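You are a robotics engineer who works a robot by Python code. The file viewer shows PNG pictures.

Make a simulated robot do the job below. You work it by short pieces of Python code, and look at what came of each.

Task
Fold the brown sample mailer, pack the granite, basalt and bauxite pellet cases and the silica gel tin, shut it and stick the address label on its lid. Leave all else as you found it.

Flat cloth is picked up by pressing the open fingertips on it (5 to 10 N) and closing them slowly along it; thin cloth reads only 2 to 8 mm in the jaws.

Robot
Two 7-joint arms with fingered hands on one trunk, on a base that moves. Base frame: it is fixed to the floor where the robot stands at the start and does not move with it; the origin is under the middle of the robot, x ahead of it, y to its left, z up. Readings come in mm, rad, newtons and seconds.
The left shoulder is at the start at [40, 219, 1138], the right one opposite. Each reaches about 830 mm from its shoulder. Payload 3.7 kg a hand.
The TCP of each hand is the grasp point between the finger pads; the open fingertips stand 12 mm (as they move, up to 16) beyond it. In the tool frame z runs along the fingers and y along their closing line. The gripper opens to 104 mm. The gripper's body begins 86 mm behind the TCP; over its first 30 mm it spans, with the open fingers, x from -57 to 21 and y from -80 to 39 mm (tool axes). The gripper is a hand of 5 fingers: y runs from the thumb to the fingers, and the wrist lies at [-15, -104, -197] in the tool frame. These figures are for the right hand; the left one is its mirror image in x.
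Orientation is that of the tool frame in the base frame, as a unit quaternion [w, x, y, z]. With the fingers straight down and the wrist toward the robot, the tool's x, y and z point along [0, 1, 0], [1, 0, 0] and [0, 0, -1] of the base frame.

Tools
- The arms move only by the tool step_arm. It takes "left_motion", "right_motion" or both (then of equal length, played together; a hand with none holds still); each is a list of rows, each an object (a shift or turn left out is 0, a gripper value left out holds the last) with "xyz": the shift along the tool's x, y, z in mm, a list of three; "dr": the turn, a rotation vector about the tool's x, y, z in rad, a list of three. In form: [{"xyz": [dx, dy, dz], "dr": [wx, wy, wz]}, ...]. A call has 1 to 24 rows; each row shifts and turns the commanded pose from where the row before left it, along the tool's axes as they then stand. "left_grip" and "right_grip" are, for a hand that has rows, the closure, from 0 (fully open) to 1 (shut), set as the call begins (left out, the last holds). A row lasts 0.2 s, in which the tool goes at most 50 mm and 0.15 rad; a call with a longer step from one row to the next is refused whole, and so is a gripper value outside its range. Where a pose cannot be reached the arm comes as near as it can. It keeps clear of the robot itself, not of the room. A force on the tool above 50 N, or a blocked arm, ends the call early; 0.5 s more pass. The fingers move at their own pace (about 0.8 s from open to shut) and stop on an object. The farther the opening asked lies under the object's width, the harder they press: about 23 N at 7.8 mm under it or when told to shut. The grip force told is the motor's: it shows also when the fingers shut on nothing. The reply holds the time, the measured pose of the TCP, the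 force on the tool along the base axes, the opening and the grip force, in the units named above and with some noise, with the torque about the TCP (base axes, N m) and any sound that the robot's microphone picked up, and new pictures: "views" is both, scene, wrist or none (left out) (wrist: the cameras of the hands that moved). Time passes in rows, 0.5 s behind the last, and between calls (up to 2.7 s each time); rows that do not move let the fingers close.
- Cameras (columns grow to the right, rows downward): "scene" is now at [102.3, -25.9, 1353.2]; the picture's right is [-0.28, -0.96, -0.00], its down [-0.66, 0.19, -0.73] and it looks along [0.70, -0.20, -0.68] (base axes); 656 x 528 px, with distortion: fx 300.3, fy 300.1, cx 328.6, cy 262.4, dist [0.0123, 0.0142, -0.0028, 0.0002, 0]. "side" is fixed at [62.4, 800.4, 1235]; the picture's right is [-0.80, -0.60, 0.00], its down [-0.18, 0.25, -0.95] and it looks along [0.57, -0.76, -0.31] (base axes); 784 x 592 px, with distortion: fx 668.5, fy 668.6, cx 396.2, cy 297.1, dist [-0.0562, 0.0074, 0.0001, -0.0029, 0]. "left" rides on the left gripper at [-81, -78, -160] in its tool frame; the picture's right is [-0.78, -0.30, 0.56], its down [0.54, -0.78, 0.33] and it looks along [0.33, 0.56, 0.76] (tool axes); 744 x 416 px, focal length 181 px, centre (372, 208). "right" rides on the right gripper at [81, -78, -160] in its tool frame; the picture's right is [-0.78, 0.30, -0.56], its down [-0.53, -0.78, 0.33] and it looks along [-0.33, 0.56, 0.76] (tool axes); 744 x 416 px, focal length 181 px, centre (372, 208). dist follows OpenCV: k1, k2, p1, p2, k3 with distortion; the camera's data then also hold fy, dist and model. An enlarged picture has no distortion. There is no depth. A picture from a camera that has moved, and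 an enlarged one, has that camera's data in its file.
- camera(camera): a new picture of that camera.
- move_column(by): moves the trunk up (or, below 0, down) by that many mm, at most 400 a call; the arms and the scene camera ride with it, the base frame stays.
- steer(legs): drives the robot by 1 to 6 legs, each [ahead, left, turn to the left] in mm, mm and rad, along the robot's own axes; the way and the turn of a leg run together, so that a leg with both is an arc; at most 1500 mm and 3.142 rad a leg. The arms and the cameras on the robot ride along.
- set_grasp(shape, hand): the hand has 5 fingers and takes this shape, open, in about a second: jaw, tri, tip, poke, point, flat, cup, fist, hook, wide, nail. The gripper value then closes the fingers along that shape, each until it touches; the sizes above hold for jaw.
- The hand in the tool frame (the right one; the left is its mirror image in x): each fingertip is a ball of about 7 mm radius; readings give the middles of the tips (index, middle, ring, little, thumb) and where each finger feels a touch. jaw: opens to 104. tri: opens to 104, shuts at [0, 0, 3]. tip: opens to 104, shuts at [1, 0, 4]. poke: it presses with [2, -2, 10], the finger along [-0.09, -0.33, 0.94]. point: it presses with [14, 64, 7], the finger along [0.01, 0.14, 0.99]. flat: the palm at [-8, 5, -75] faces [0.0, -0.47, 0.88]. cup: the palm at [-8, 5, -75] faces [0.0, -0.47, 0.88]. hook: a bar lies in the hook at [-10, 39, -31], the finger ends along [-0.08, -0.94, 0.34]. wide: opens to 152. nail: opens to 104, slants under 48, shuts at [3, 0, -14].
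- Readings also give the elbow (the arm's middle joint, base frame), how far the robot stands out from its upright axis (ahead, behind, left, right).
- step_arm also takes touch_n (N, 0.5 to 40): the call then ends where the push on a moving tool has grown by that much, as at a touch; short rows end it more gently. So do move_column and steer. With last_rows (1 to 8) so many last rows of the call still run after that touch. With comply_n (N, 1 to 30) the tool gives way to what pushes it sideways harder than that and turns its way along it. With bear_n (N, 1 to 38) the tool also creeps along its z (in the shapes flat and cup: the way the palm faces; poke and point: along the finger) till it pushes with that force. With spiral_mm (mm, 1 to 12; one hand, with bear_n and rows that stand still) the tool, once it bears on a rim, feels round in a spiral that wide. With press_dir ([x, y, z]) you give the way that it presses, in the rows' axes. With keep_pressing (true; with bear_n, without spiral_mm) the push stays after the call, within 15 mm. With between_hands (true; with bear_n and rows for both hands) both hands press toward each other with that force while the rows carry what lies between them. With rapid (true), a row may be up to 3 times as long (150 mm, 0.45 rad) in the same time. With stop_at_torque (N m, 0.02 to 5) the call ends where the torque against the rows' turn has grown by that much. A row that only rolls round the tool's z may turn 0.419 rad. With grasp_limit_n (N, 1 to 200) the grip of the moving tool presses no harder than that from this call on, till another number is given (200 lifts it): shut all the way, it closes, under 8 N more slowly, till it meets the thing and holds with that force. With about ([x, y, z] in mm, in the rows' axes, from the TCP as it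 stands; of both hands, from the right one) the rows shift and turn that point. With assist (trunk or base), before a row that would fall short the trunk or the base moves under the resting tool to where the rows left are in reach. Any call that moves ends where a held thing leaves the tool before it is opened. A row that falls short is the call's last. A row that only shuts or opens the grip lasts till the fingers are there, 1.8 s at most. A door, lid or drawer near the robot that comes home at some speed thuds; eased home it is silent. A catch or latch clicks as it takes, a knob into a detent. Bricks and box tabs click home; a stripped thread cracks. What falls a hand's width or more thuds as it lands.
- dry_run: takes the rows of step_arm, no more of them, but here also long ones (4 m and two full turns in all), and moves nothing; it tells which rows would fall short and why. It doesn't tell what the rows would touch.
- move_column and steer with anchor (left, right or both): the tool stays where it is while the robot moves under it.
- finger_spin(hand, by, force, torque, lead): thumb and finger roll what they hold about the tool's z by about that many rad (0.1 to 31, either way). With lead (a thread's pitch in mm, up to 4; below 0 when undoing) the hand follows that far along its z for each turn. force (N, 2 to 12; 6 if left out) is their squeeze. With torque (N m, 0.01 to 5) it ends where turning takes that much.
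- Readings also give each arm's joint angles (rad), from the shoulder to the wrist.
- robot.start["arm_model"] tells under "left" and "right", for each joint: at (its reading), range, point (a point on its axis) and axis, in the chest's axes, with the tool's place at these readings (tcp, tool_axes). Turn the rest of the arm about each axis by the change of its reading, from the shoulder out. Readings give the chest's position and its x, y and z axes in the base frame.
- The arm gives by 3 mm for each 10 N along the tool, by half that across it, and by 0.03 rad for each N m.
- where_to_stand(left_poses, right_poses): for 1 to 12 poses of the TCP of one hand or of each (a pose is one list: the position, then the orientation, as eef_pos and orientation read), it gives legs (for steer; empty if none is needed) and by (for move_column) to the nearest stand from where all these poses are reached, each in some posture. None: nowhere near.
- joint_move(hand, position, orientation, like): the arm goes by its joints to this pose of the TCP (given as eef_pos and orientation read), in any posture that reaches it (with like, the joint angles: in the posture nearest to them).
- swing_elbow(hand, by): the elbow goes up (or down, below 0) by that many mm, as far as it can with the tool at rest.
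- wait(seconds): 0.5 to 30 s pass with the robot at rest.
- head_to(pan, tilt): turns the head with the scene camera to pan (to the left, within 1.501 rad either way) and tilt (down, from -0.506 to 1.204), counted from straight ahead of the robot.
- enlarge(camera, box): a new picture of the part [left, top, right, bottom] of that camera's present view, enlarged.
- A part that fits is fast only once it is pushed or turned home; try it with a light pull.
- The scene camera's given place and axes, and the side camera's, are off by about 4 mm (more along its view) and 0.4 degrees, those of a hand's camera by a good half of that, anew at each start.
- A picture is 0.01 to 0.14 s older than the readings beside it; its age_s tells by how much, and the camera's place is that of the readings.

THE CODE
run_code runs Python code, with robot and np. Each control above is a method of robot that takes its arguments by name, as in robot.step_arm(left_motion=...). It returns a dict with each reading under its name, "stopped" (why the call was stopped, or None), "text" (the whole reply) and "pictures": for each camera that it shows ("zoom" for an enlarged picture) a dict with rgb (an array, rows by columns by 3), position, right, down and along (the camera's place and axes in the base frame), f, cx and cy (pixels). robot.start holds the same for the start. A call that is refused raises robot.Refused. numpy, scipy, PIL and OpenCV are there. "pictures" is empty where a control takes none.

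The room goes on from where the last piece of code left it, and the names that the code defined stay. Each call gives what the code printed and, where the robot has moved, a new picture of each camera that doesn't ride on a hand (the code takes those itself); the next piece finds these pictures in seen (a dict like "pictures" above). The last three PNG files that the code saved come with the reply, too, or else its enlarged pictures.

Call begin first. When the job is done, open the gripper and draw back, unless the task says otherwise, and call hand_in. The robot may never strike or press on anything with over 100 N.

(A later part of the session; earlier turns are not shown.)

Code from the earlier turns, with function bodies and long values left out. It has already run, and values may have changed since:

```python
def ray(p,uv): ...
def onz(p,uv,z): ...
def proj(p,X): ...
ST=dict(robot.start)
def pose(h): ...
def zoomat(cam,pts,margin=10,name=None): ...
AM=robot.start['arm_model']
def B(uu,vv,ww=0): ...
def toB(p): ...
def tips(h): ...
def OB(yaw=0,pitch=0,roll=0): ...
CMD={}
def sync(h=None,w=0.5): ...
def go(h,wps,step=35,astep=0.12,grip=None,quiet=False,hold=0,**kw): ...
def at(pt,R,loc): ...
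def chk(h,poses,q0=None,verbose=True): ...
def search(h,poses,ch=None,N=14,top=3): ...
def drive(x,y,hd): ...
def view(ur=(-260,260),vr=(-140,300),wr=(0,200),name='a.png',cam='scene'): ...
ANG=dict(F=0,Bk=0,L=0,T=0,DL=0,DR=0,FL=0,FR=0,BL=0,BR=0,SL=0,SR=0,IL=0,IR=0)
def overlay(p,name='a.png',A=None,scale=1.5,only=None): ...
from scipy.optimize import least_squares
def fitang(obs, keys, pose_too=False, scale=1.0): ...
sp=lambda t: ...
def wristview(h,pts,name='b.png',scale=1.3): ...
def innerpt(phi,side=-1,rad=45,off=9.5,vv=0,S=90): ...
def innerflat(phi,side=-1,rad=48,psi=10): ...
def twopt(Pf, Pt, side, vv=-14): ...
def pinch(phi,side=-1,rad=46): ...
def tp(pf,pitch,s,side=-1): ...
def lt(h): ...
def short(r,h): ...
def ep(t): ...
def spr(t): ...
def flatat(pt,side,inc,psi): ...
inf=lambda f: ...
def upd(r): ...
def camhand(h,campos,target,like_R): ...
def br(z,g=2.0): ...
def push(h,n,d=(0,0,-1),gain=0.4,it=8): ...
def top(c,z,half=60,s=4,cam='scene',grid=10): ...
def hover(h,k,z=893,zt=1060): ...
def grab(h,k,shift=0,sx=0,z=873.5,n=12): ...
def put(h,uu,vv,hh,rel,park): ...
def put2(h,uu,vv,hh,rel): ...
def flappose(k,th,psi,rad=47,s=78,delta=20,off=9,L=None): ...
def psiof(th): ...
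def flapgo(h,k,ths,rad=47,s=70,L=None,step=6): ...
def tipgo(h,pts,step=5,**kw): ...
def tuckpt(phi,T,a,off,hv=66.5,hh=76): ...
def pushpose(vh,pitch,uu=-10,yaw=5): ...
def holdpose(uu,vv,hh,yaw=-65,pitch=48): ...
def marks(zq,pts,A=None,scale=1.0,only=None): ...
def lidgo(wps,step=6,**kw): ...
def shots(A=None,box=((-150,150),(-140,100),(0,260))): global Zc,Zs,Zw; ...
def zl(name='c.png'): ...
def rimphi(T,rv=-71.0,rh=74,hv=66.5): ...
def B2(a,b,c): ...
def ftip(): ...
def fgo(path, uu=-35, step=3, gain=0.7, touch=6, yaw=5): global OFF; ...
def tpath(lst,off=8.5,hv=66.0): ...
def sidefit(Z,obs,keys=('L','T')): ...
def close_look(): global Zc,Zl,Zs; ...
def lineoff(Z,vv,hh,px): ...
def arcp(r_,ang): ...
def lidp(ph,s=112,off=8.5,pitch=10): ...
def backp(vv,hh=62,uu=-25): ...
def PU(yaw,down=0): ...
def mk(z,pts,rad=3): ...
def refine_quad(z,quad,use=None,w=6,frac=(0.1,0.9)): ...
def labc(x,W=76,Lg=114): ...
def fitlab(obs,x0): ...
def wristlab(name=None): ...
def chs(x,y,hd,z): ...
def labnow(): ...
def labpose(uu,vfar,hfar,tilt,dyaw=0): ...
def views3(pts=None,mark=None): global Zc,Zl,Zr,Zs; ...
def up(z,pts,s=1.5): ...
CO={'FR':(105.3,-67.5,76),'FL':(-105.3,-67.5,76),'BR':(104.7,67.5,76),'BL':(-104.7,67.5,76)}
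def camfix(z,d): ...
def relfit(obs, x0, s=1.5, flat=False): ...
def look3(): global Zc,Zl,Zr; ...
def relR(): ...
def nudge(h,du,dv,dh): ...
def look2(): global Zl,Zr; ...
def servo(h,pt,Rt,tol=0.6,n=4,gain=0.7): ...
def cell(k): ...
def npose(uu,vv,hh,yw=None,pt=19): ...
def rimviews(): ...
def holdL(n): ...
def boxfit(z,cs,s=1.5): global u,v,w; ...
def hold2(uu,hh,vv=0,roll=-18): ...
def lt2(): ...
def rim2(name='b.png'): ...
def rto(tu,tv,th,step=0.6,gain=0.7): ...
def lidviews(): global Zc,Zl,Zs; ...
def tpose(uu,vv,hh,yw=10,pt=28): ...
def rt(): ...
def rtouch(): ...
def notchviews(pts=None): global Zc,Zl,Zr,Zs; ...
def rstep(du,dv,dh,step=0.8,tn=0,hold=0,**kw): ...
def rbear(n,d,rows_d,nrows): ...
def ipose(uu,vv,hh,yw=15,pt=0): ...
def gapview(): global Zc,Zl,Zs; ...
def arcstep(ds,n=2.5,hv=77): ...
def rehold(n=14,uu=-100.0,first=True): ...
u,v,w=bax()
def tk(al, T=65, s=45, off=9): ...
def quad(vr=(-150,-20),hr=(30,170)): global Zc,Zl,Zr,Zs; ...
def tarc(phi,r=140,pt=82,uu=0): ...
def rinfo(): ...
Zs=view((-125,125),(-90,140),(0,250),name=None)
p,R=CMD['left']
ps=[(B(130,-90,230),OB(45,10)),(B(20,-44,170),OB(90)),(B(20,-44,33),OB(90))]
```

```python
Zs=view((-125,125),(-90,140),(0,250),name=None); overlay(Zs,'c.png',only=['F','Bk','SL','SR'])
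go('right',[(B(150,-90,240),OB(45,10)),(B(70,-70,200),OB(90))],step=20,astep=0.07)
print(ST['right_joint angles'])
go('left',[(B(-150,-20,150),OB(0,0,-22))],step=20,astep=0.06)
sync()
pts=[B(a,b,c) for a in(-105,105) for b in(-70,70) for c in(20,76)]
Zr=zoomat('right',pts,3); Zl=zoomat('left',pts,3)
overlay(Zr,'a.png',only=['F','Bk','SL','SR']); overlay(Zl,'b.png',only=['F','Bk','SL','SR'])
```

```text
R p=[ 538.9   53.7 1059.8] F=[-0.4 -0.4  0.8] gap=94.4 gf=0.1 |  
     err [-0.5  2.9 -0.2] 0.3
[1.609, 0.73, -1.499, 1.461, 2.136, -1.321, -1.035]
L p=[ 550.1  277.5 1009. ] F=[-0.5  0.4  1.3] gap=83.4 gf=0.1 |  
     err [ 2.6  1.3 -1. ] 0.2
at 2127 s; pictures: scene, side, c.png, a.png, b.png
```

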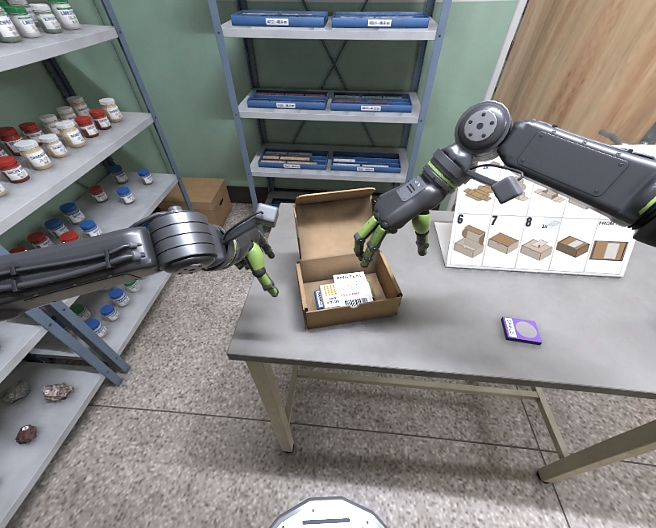

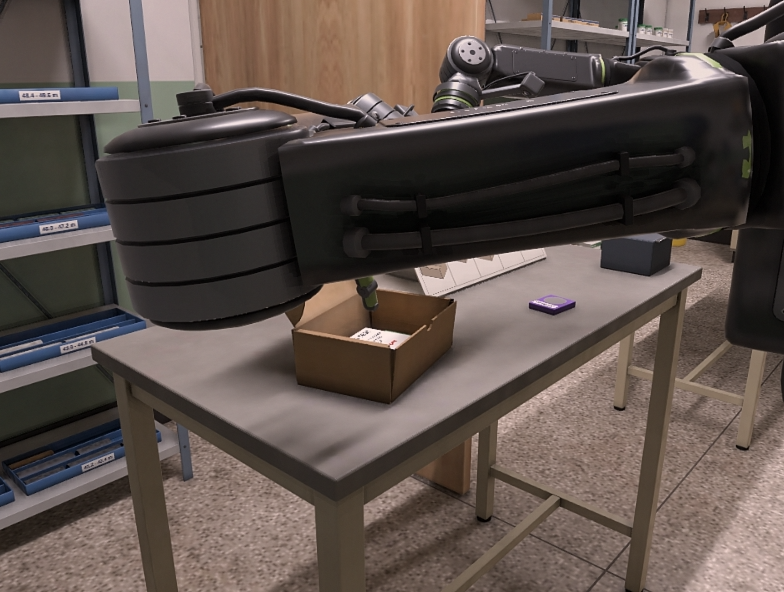

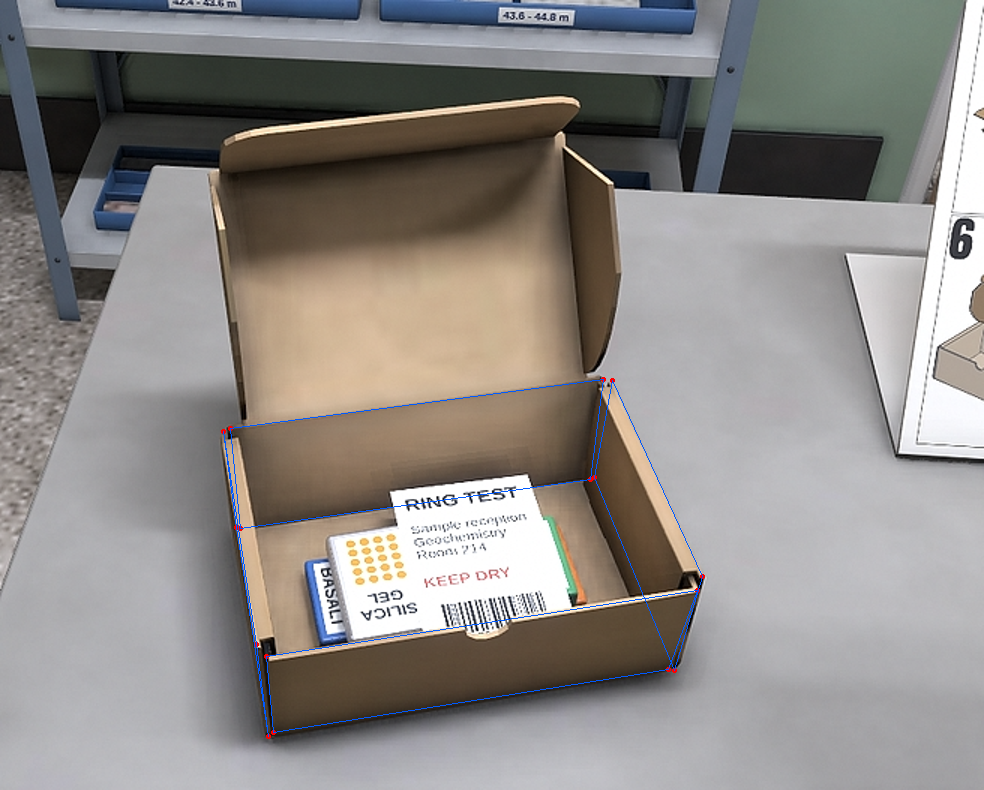

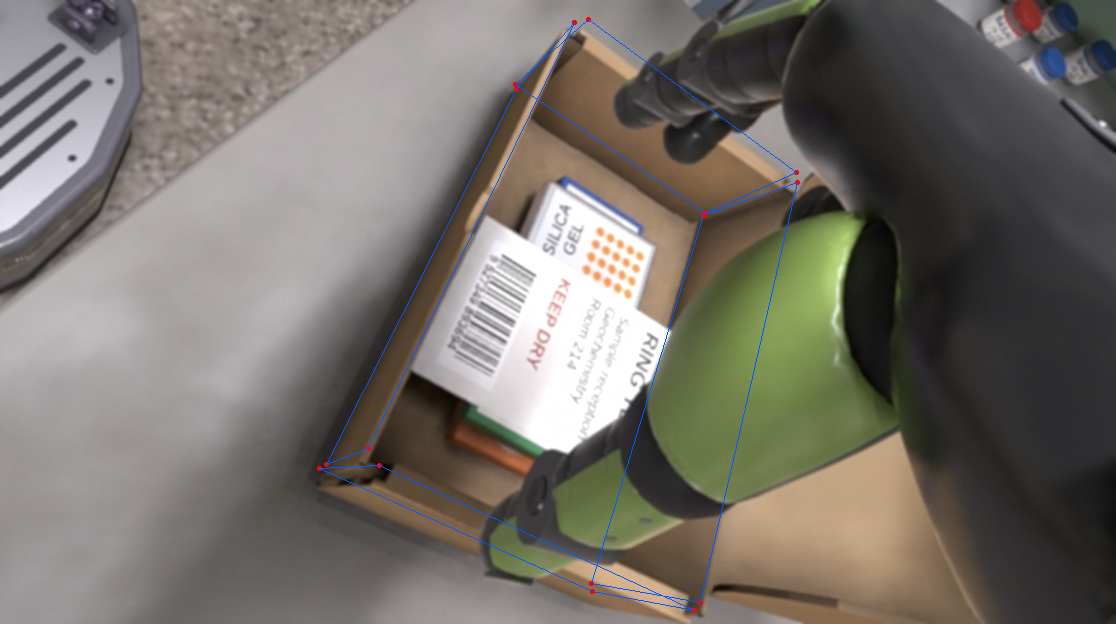

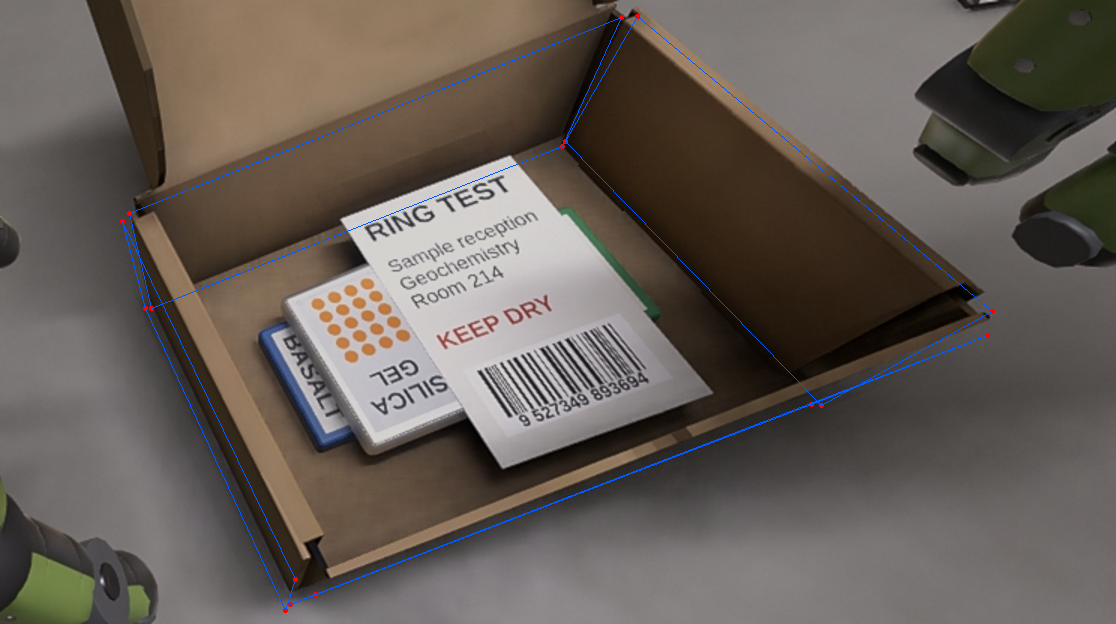

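```python
boxfit(Zs,{'FL':(257,641),'FR':(702,571),'BL':(223,441),'BR':(611,386)})
obs=[(Zl,{'FL':(304,562),'FR':(983,293),'BL':(132,221),'BR':(637,8)},{0:(714,393),1:(502,469),2:(341,217),3:(511,156)}),
     (Zs,{'FL':(257,641),'FR':(702,571),'BL':(223,441),'BR':(611,386)},{2:(390,491),3:(527,475)})]
xl,C,cams=relfit(obs,[20,-56,29,0,0,0])
def pz(z,uv,h,s=1.5): return np.round(toB(onz(z,(np.array(uv)+.5)/s-.5,860+h)),1)
hh=C[:,2].mean()
for nm,uv,h in [('tin NL',(366,450),hh),('tin near at label',(462,410),hh),('tin FL',(281,300),hh),('tin far at label',(368,266),hh),('green NR',(661,316),hh),('green FR',(570,207),hh)]:
    print(nm,pz(cams[0],uv,h))
print('raw left cam', [pz(Zl,uv,hh).tolist() for uv in [(714,393),(502,469),(341,217),(511,156)]])
print('raw right cam', [pz(Zr,uv,hh).tolist() for uv in [(411,371),(487,216),(467,403),(449,437),(528,236)]])
```

```text
[0.5 0.1 0.6] [-0.6  3.3  1.4  1.9 -1.  -4.   0.1 -3.5] {'c': array([595.608, 132.677, 860.   ]), 'yaw': np.float64(11.386219349933443)}
x [ 15.4 -59.2  30.6  -2.2   0.3   0.4] rms 0.76 max 1.9
[[ 53.4 -60.6  30.3]
 [-22.6 -57.7  30.9]
 [-18.2  56.2  30.3]
 [ 57.7  53.3  29.7]]
far centre [19.8 54.7 30. ]
tin NL [-60.1 -35.2  30.3]
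tin near at label [-22.3 -34.8  30.3]
tin FL [-58.5  31.9  30.3]
tin far at label [-20.4  31.2  30.3]
green NR [ 58.3 -30.3  30.3]
green FR [61.1 21.8 30.3]
raw left cam [[56.8, -56.6, 30.3], [-18.5, -54.0, 30.3], [-13.4, 59.4, 30.3], [61.2, 55.7, 30.3]]
raw right cam [[60.4, -60.5, 30.3], [-15.1, -59.0, 30.3], [61.9, -33.4, 30.3], [76.8, -34.9, 30.3], [-16.9, -37.3, 30.3]]
at 2127 s; pictures: none, as the robot has not moved
```

```python
upd(robot.set_grasp(shape='tip',hand='right')); sync('right')
go('right',[(None,None)],grip=0.12,hold=2,quiet=True); print(ST['right_finger_gap'],ST['right_fingertips'])
RP=OB(87.8,0,7)
def ppose(uu,vv,hh,R=None): 
    R=RP if R is None else R
    return at(B(uu,vv,hh),R,[0.5,0,3.8])
chk('right',[ppose(20,-46,120),ppose(20,-46,28)])
go('right',[ppose(20.5,-46.5,130)],step=14,astep=0.05,quiet=True)
go('right',[ppose(20.5,-46.5,62)],step=6,touch_n=2); sync('right')
def rts(): return np.round([toB(t) for t in tips('right')[[0,4]]],1)
print(rts())
def inview():
    global Zs,Zr,Zl
    pts=[B(a,b,c) for a in(-60,90) for b in(-72,60) for c in(20,70)]
    Zs,Zr,Zl=[zoomat(c,pts,2) for c in('scene','right','left')]
    T=list(tips('right')[[0,4]])
    up(Zs,T).save('a.png'); up(Zr,T).save('b.png'); up(Zl,T).save('c.png')
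inview()
```

```text
95.5 [[-0.6, 53.1, 4.0], [-8.5, -4.2, -47.2], [-25.4, -7.3, -54.6], [-35.3, -7.7, -61.6], [-0.1, -53.7, 2.8]]
[555. 104. 984.] e=0.000 [ 1.48  0.52 -1.56  1.24  2.13 -1.27 -1.05] elbow [ 383. -177. 1195.]
[555. 104. 892.] e=0.000 [ 1.33  0.48 -1.59  1.14  2.09 -1.17 -1.19] elbow [ 381. -164. 1150.]
R p=[556.6 102.5 926.6] F=[ 0.3 -0.3  0.6] gap=95.5 gf=0.1 |  
     err [ 1.6 -1.1  0.9] 0.2
[[-31.3 -42.3  62.5]
 [ 75.4 -46.5  63.9]]
at 2135 s; pictures: scene, side, a.png, b.png, c.png
```

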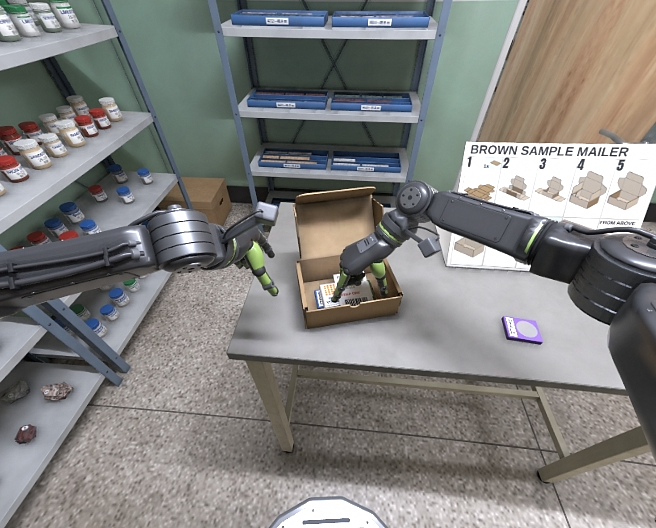

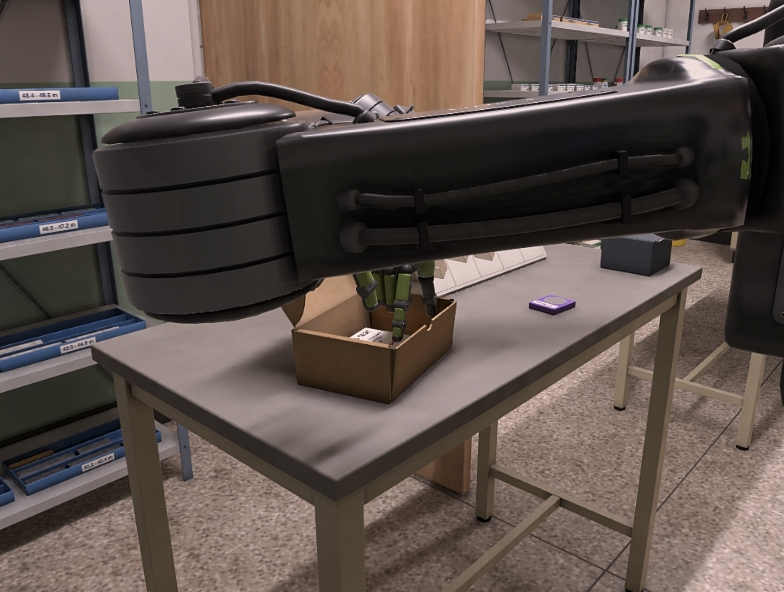

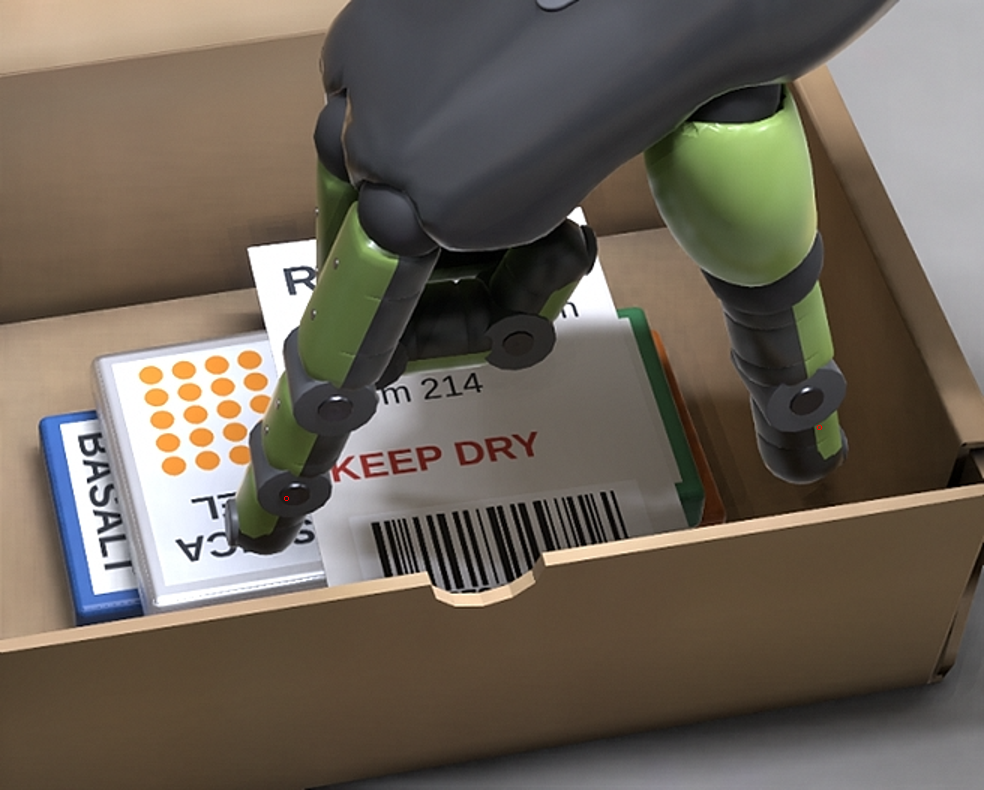

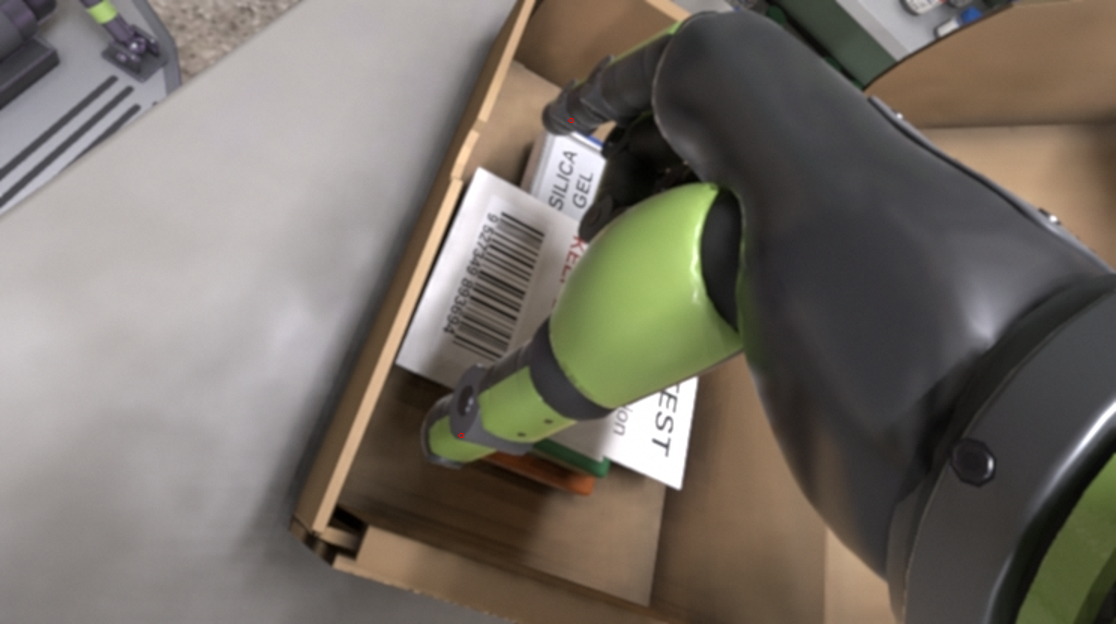

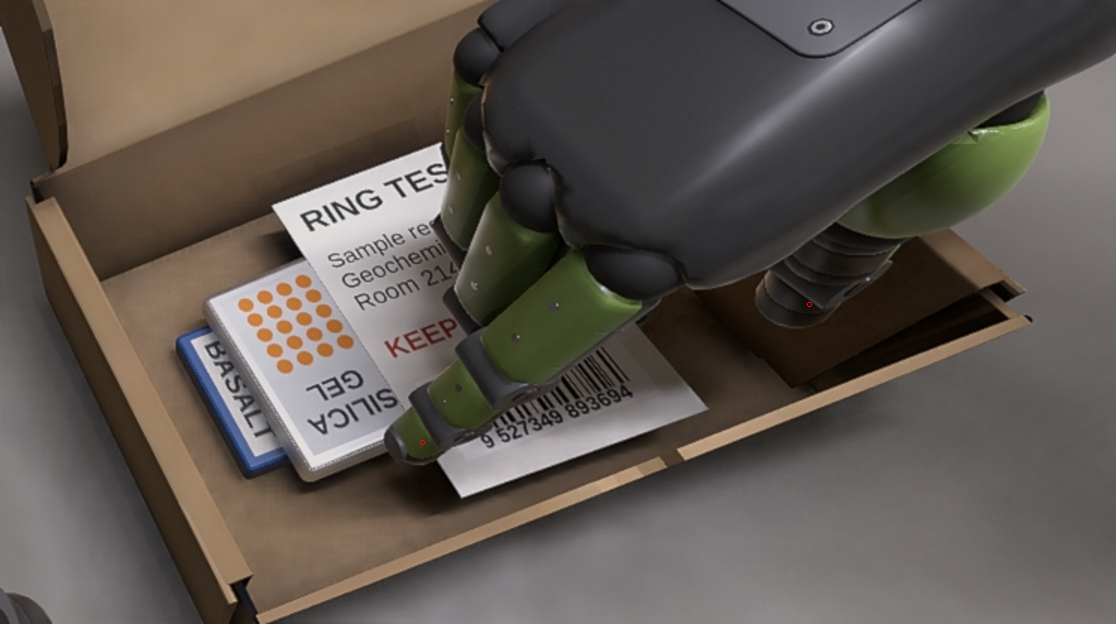

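```python
def calib(z,P3,UV,s=1.5):
    def f(d):
        q=camfix(z,d); return np.concatenate([(proj(q,np.array(P3))-((np.array(UV)+.5)/s-.5)).ravel(),d[:3]/5,d[3:]/0.008])
    r=least_squares(f,np.zeros(6),x_scale=[1,1,1,.003,.003,.003]); print('cal',np.round(r.x[:3],1),np.round(np.degrees(r.x[3:]),2),np.round(r.fun[:-6],1)); return camfix(z,r.x)
LC=[B(*c) for c in C]
cl=calib(Zl,[LC[0],LC[1],LC[2],B(*CO['FL']),B(*CO['FR']),B(*CO['BL'])],[(708,409),(461,497),(272,205),(226,607),(1026,289),(27,204)])
cs_=calib(Zs,[LC[2],LC[3]],[(247,247),(582,208)])
cr=calib(Zr,[LC[0],LC[1],LC[3],B(*CO['FR'])],[(395,363),(478,167),(680,489),(334,569)])
def tr(L,s=1.5):
    A=np.zeros((3,3)); b=np.zeros(3); rs=[]
    for z,uv in L:
        o,d=ray(z,(np.array(uv)+.5)/s-.5); d=d/np.linalg.norm(d); M=np.eye(3)-np.outer(d,d); A+=M; b+=M@o; rs.append((M,o))
    x=np.linalg.solve(A,b); return np.round(toB(x),1),np.round([np.linalg.norm(M@(x-o)) for M,o in rs],1)
print('index',tr([(cl,(410,440)),(cs_,(264,527)),(cr,(560,118))]))
print('thumb',tr([(cl,(790,296)),(cs_,(800,452)),(cr,(450,435))]))
print(rts())
```

```text
cal [-4.4  2.5  4. ] [0.3  0.21 0.13] [ 0.9  0.5 -0.4 -0.1 -0.4 -0.3  0.6 -0.3 -0.3  0.1 -0.6 -0. ]
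cal [ 2.4 -0.2 -0.8] [ 0.12 -0.11 -0.08] [ 0.3 -0.2 -0.3  0.2]
cal [0.4 2.2 4.9] [ 0.59  0.32 -0.29] [ 0.7 -0.9  0.6  0.1 -0.7 -0.1 -0.4  0.6]
index (array([-37.2, -44.2,  62.7]), array([0.3, 1. , 0.8]))
thumb (array([ 71.5, -46.4,  61.5]), array([0.9, 0.7, 0.3]))
[[-31.3 -42.3  62.5]
 [ 75.4 -46.5  63.9]]
at 2135 s; pictures: none, as the robot has not moved
```

```python
def rmid(): return np.mean([toB(t) for t in tips('right')[[0,4]]],0)
def rto(t,step=2,tn=0,n=2,tol=0.8):
    for k in range(n):
        e=np.array(t)-rmid()
        if k and np.abs(e).max()<tol: break
        if k: e*=0.7
        p,R=CMD['right']; a=dict(touch_n=tn) if tn else {}
        r=go('right',(p+e[0]*u+e[1]*v+[0,0,e[2]],R),step=step,quiet=True,hold=0 if tn else 1,**a)
        ST.pop('right_touch',None); upd(robot.wait(seconds=0.5))
        print(np.round(rmid(),1),rts().ravel(),ST['right_mean force'],rtouch())
        if r['stopped']: break
rto([20.8,-46.3,42],step=3,tn=1.5)
rto([20.8,-46.3,29.8],step=1.5,tn=1.5,n=3)
def inview():
    global Zs,Zr,Zl
    pts=[B(a,b,c) for a in(-60,90) for b in(-72,60) for c in(20,70)]
    Zs,Zr,Zl=[zoomat(c,pts,2) for c in('scene','right','left')]
    T=list(tips('right')[[0,4]]-4.9*u-0.9*v)
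    up(Zs,[]).save('a.png'); up(Zr,[]).save('b.png'); up(Zl,[]).save('c.png')
inview()
```

```text
[ 21.1 -46.7  41.3] [-32.3 -44.6  40.6  74.4 -48.8  42. ] [-0.68, -0.15, -0.15] None
[ 20.5 -46.8  30.3] [-32.9 -44.7  29.6  73.8 -48.9  31. ] [0.2, -0.25, 0.17] None
at 2140 s; pictures: scene, side, a.png, b.png, c.png
```

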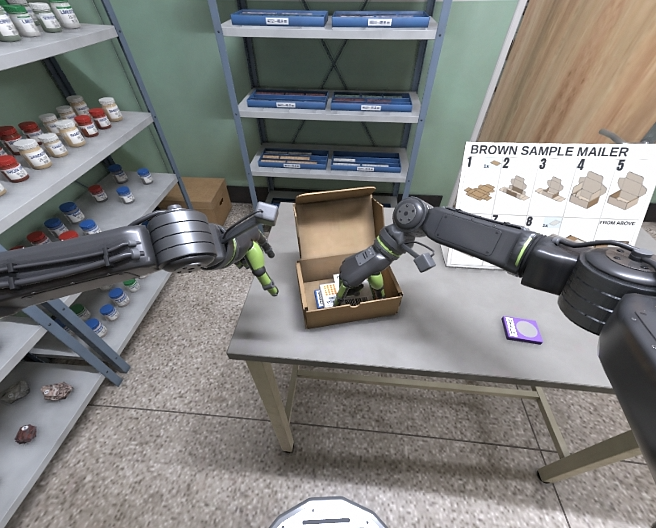

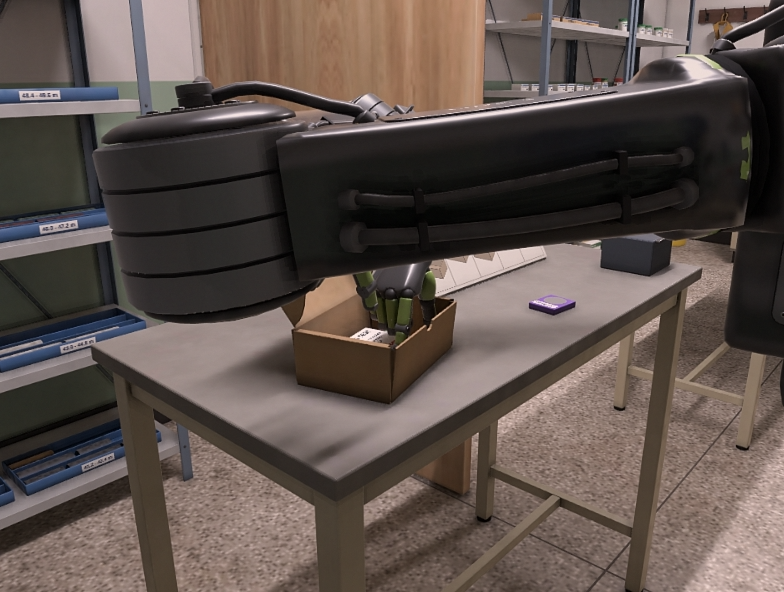

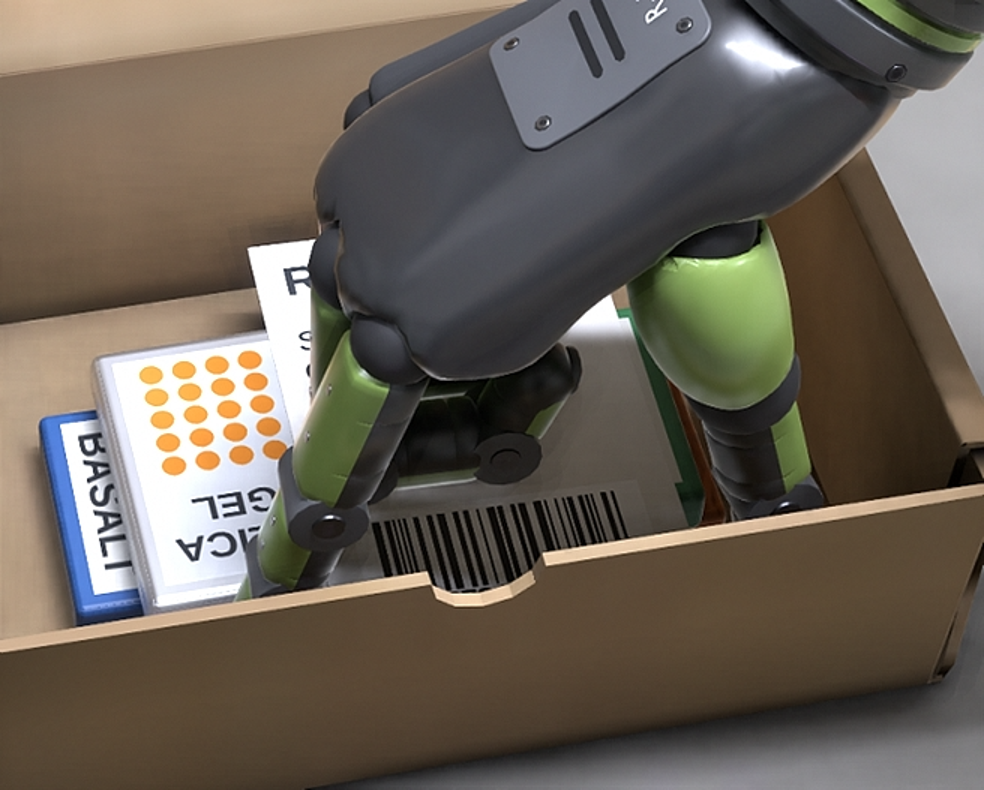

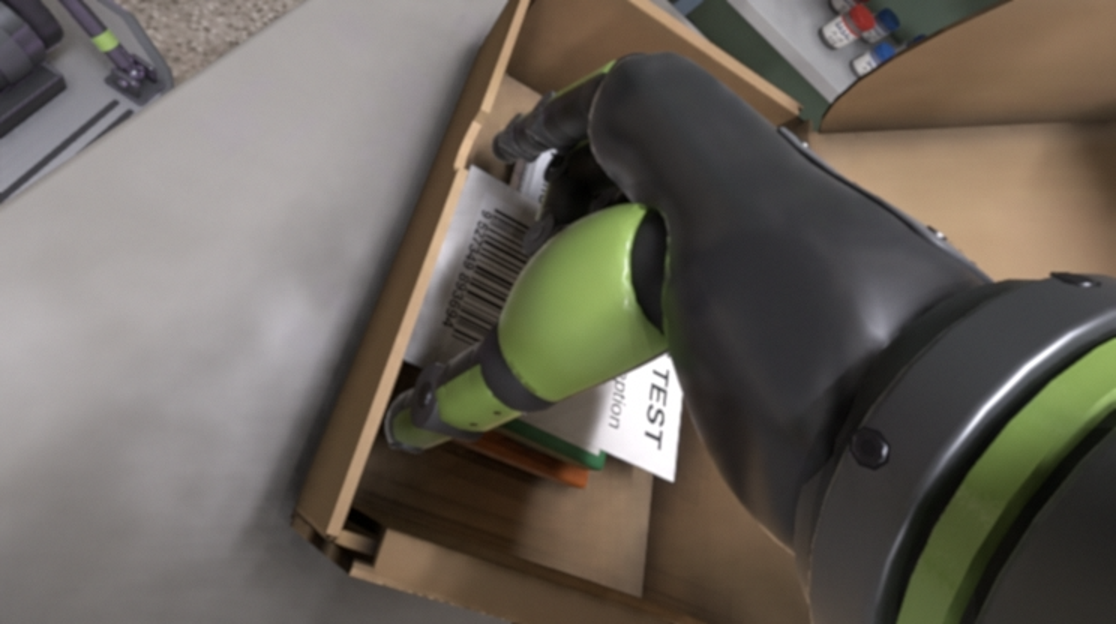

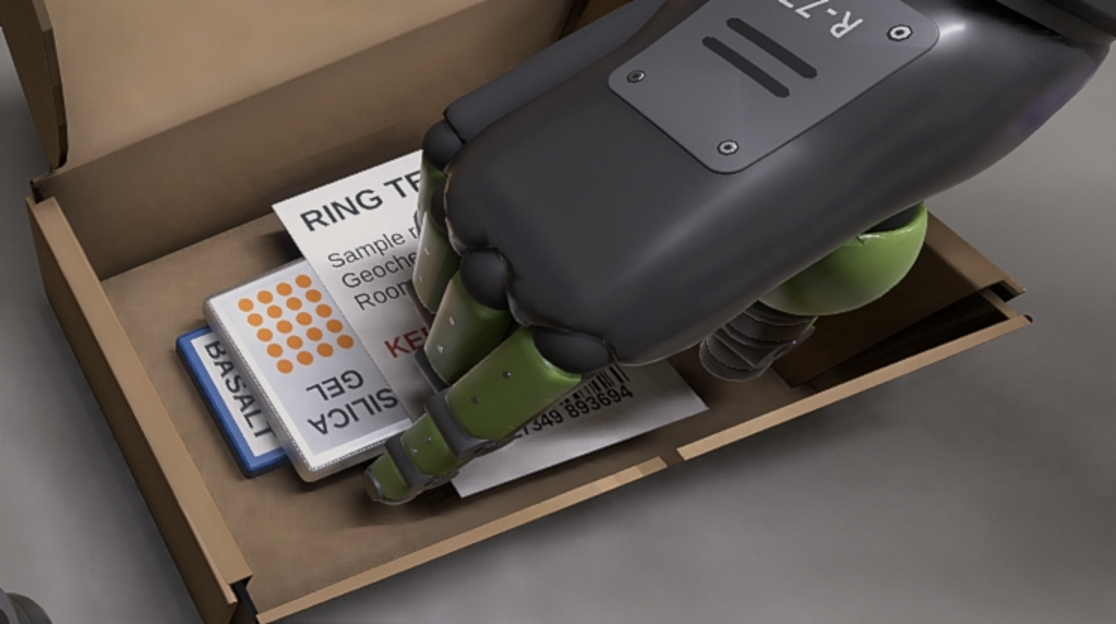

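```python
def gset(g,lim=None,hold=2):
    a={} if lim is None else dict(grasp_limit_n=lim)
    ST.pop('right_touch',None)
    r=go('right',[(None,None)],grip=g,hold=hold,quiet=True,**a)
    print('grip',g,'gap',ST['right_finger_gap'],'gf',ST['right_grasp_force'],rts().ravel(),rtouch(),r['stopped'])
gset(0.2,2.5); gset(0.25,2.5); gset(0.30,2.5); gset(0.36,2.5,hold=4)
inview()
```

```text
grip 0.2 gap 84.8 gf 0.0 [-28.8 -45.6  30.   69.3 -49.3  30.1] None None
grip 0.25 gap 80.8 gf 0.1 [-25.7 -45.7  29.6  66.8 -48.5  30.7] None None
grip 0.3 gap 71.0 gf 0.1 [-20.6 -45.4  29.1  61.8 -48.   31. ] None None
R p=[553.8 103.7 893.8] F=[-0.7  0.2  0.5] gap=68.9 gf=0.0 |  left_mean force: [-0.09, 0.05, -0.03] / right_mean force: [0.0, 0.05, -0.17] / stopped in row 5 (right hand): the held thing left the tool; the commanded pose is now the measured one
     err [-0.9 -0.1 -0.1] 0.0
grip 0.36 gap 68.9 gf 0.0 [-20.8 -45.7  30.   60.6 -48.7  31. ] None stopped in row 5 (right hand): the held thing left the tool; the commanded pose is now the measured one
at 2147 s; pictures: scene, side, a.png, b.png, c.png
```

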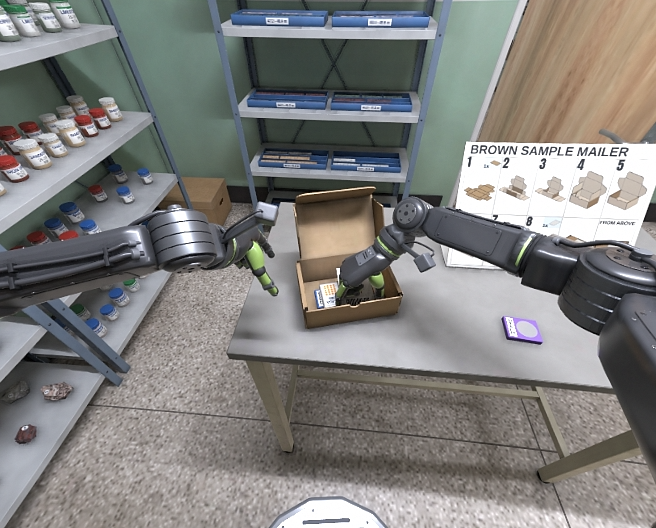

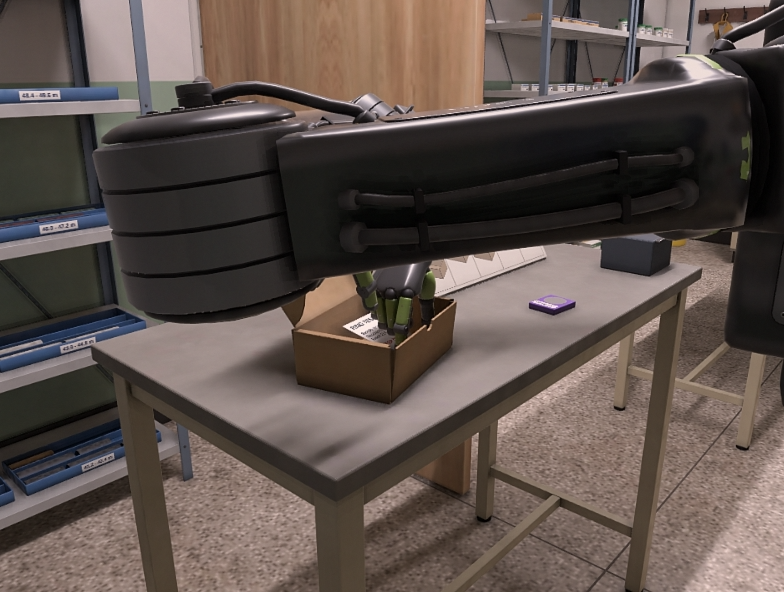

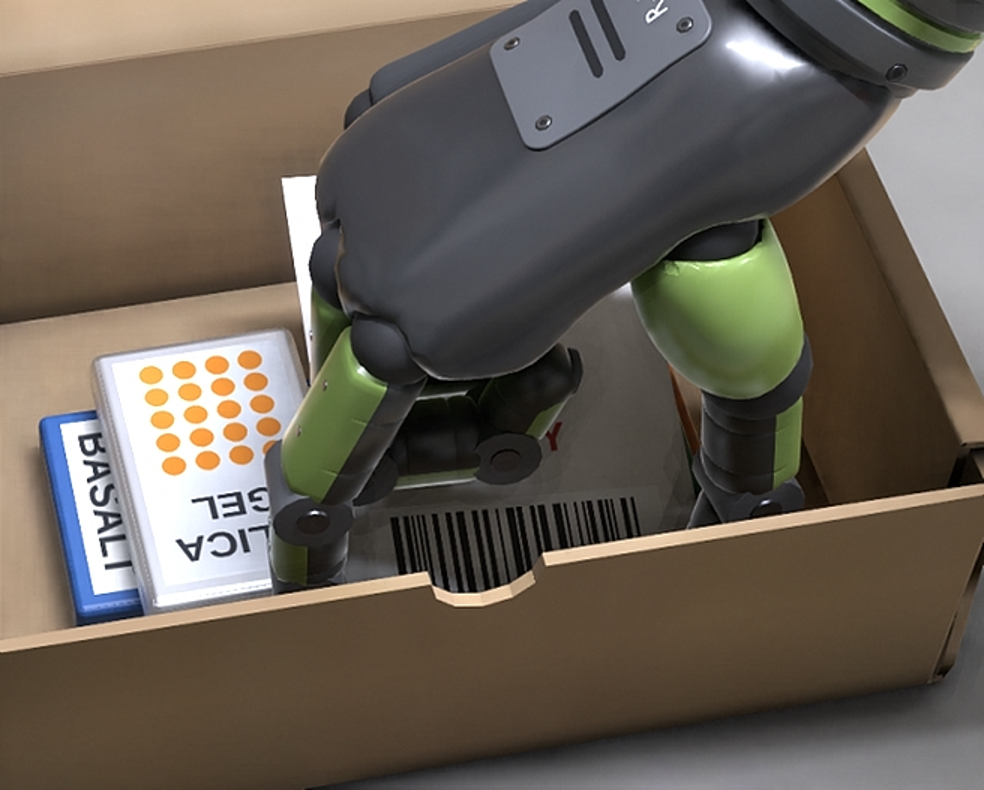

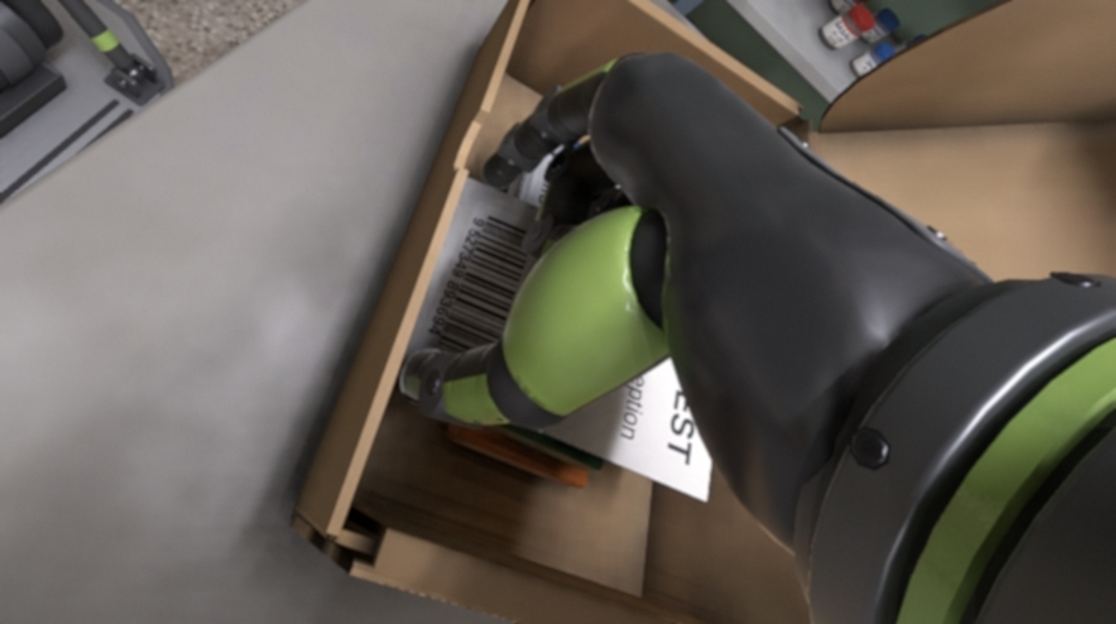

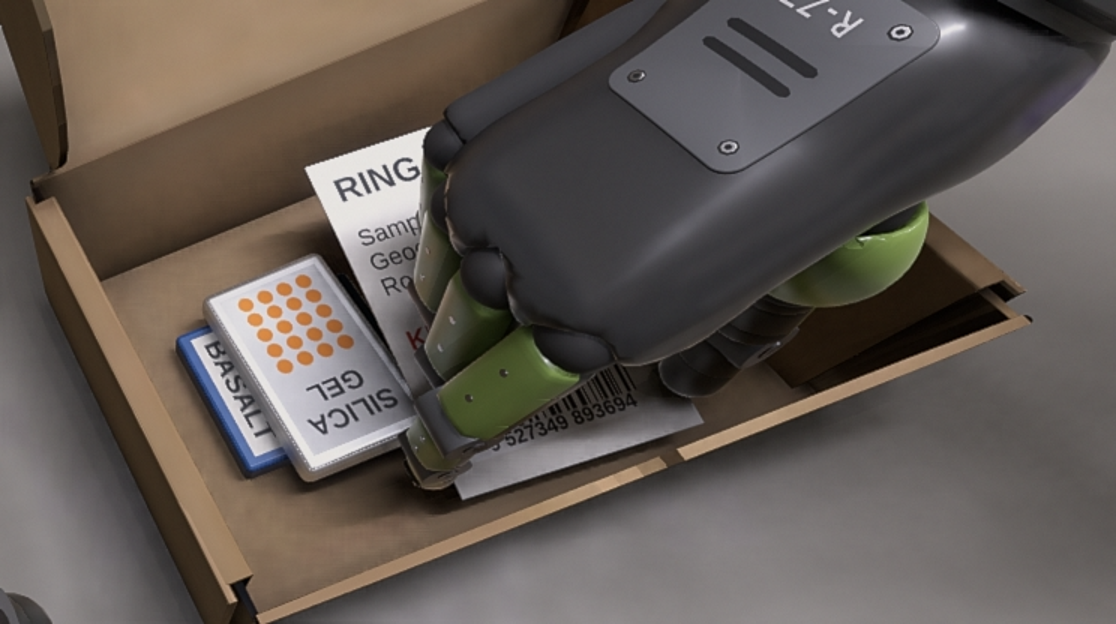

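```python
sync('right'); p,R=CMD['right']
go('right',(p+[0,0,10],R),step=0.6,quiet=True)
go('right',(p+[0,0,75],R),step=6,quiet=True); sync('right')
print(rts(),ST['right_finger_gap'])
T=tips('right')
pts=[B(a,b,c) for a in(-45,90) for b in(-60,-30) for c in(85,190)]
Zf=zoomat('scene',pts,1); up(Zf,[]).save('a.png')
pts=[B(a,b,c) for a in(-105,105) for b in(-70,70) for c in(20,76)]
Zl=zoomat('left',pts,3); Zr=zoomat('right',pts,3); up(Zl,[]).save('c.png'); up(Zr,[]).save('b.png')
```

```text
[[-20.9 -46.4 104.8]
 [ 60.6 -49.4 105.8]] 69.0
at 2154 s; pictures: scene, side, a.png, c.png, b.png
```

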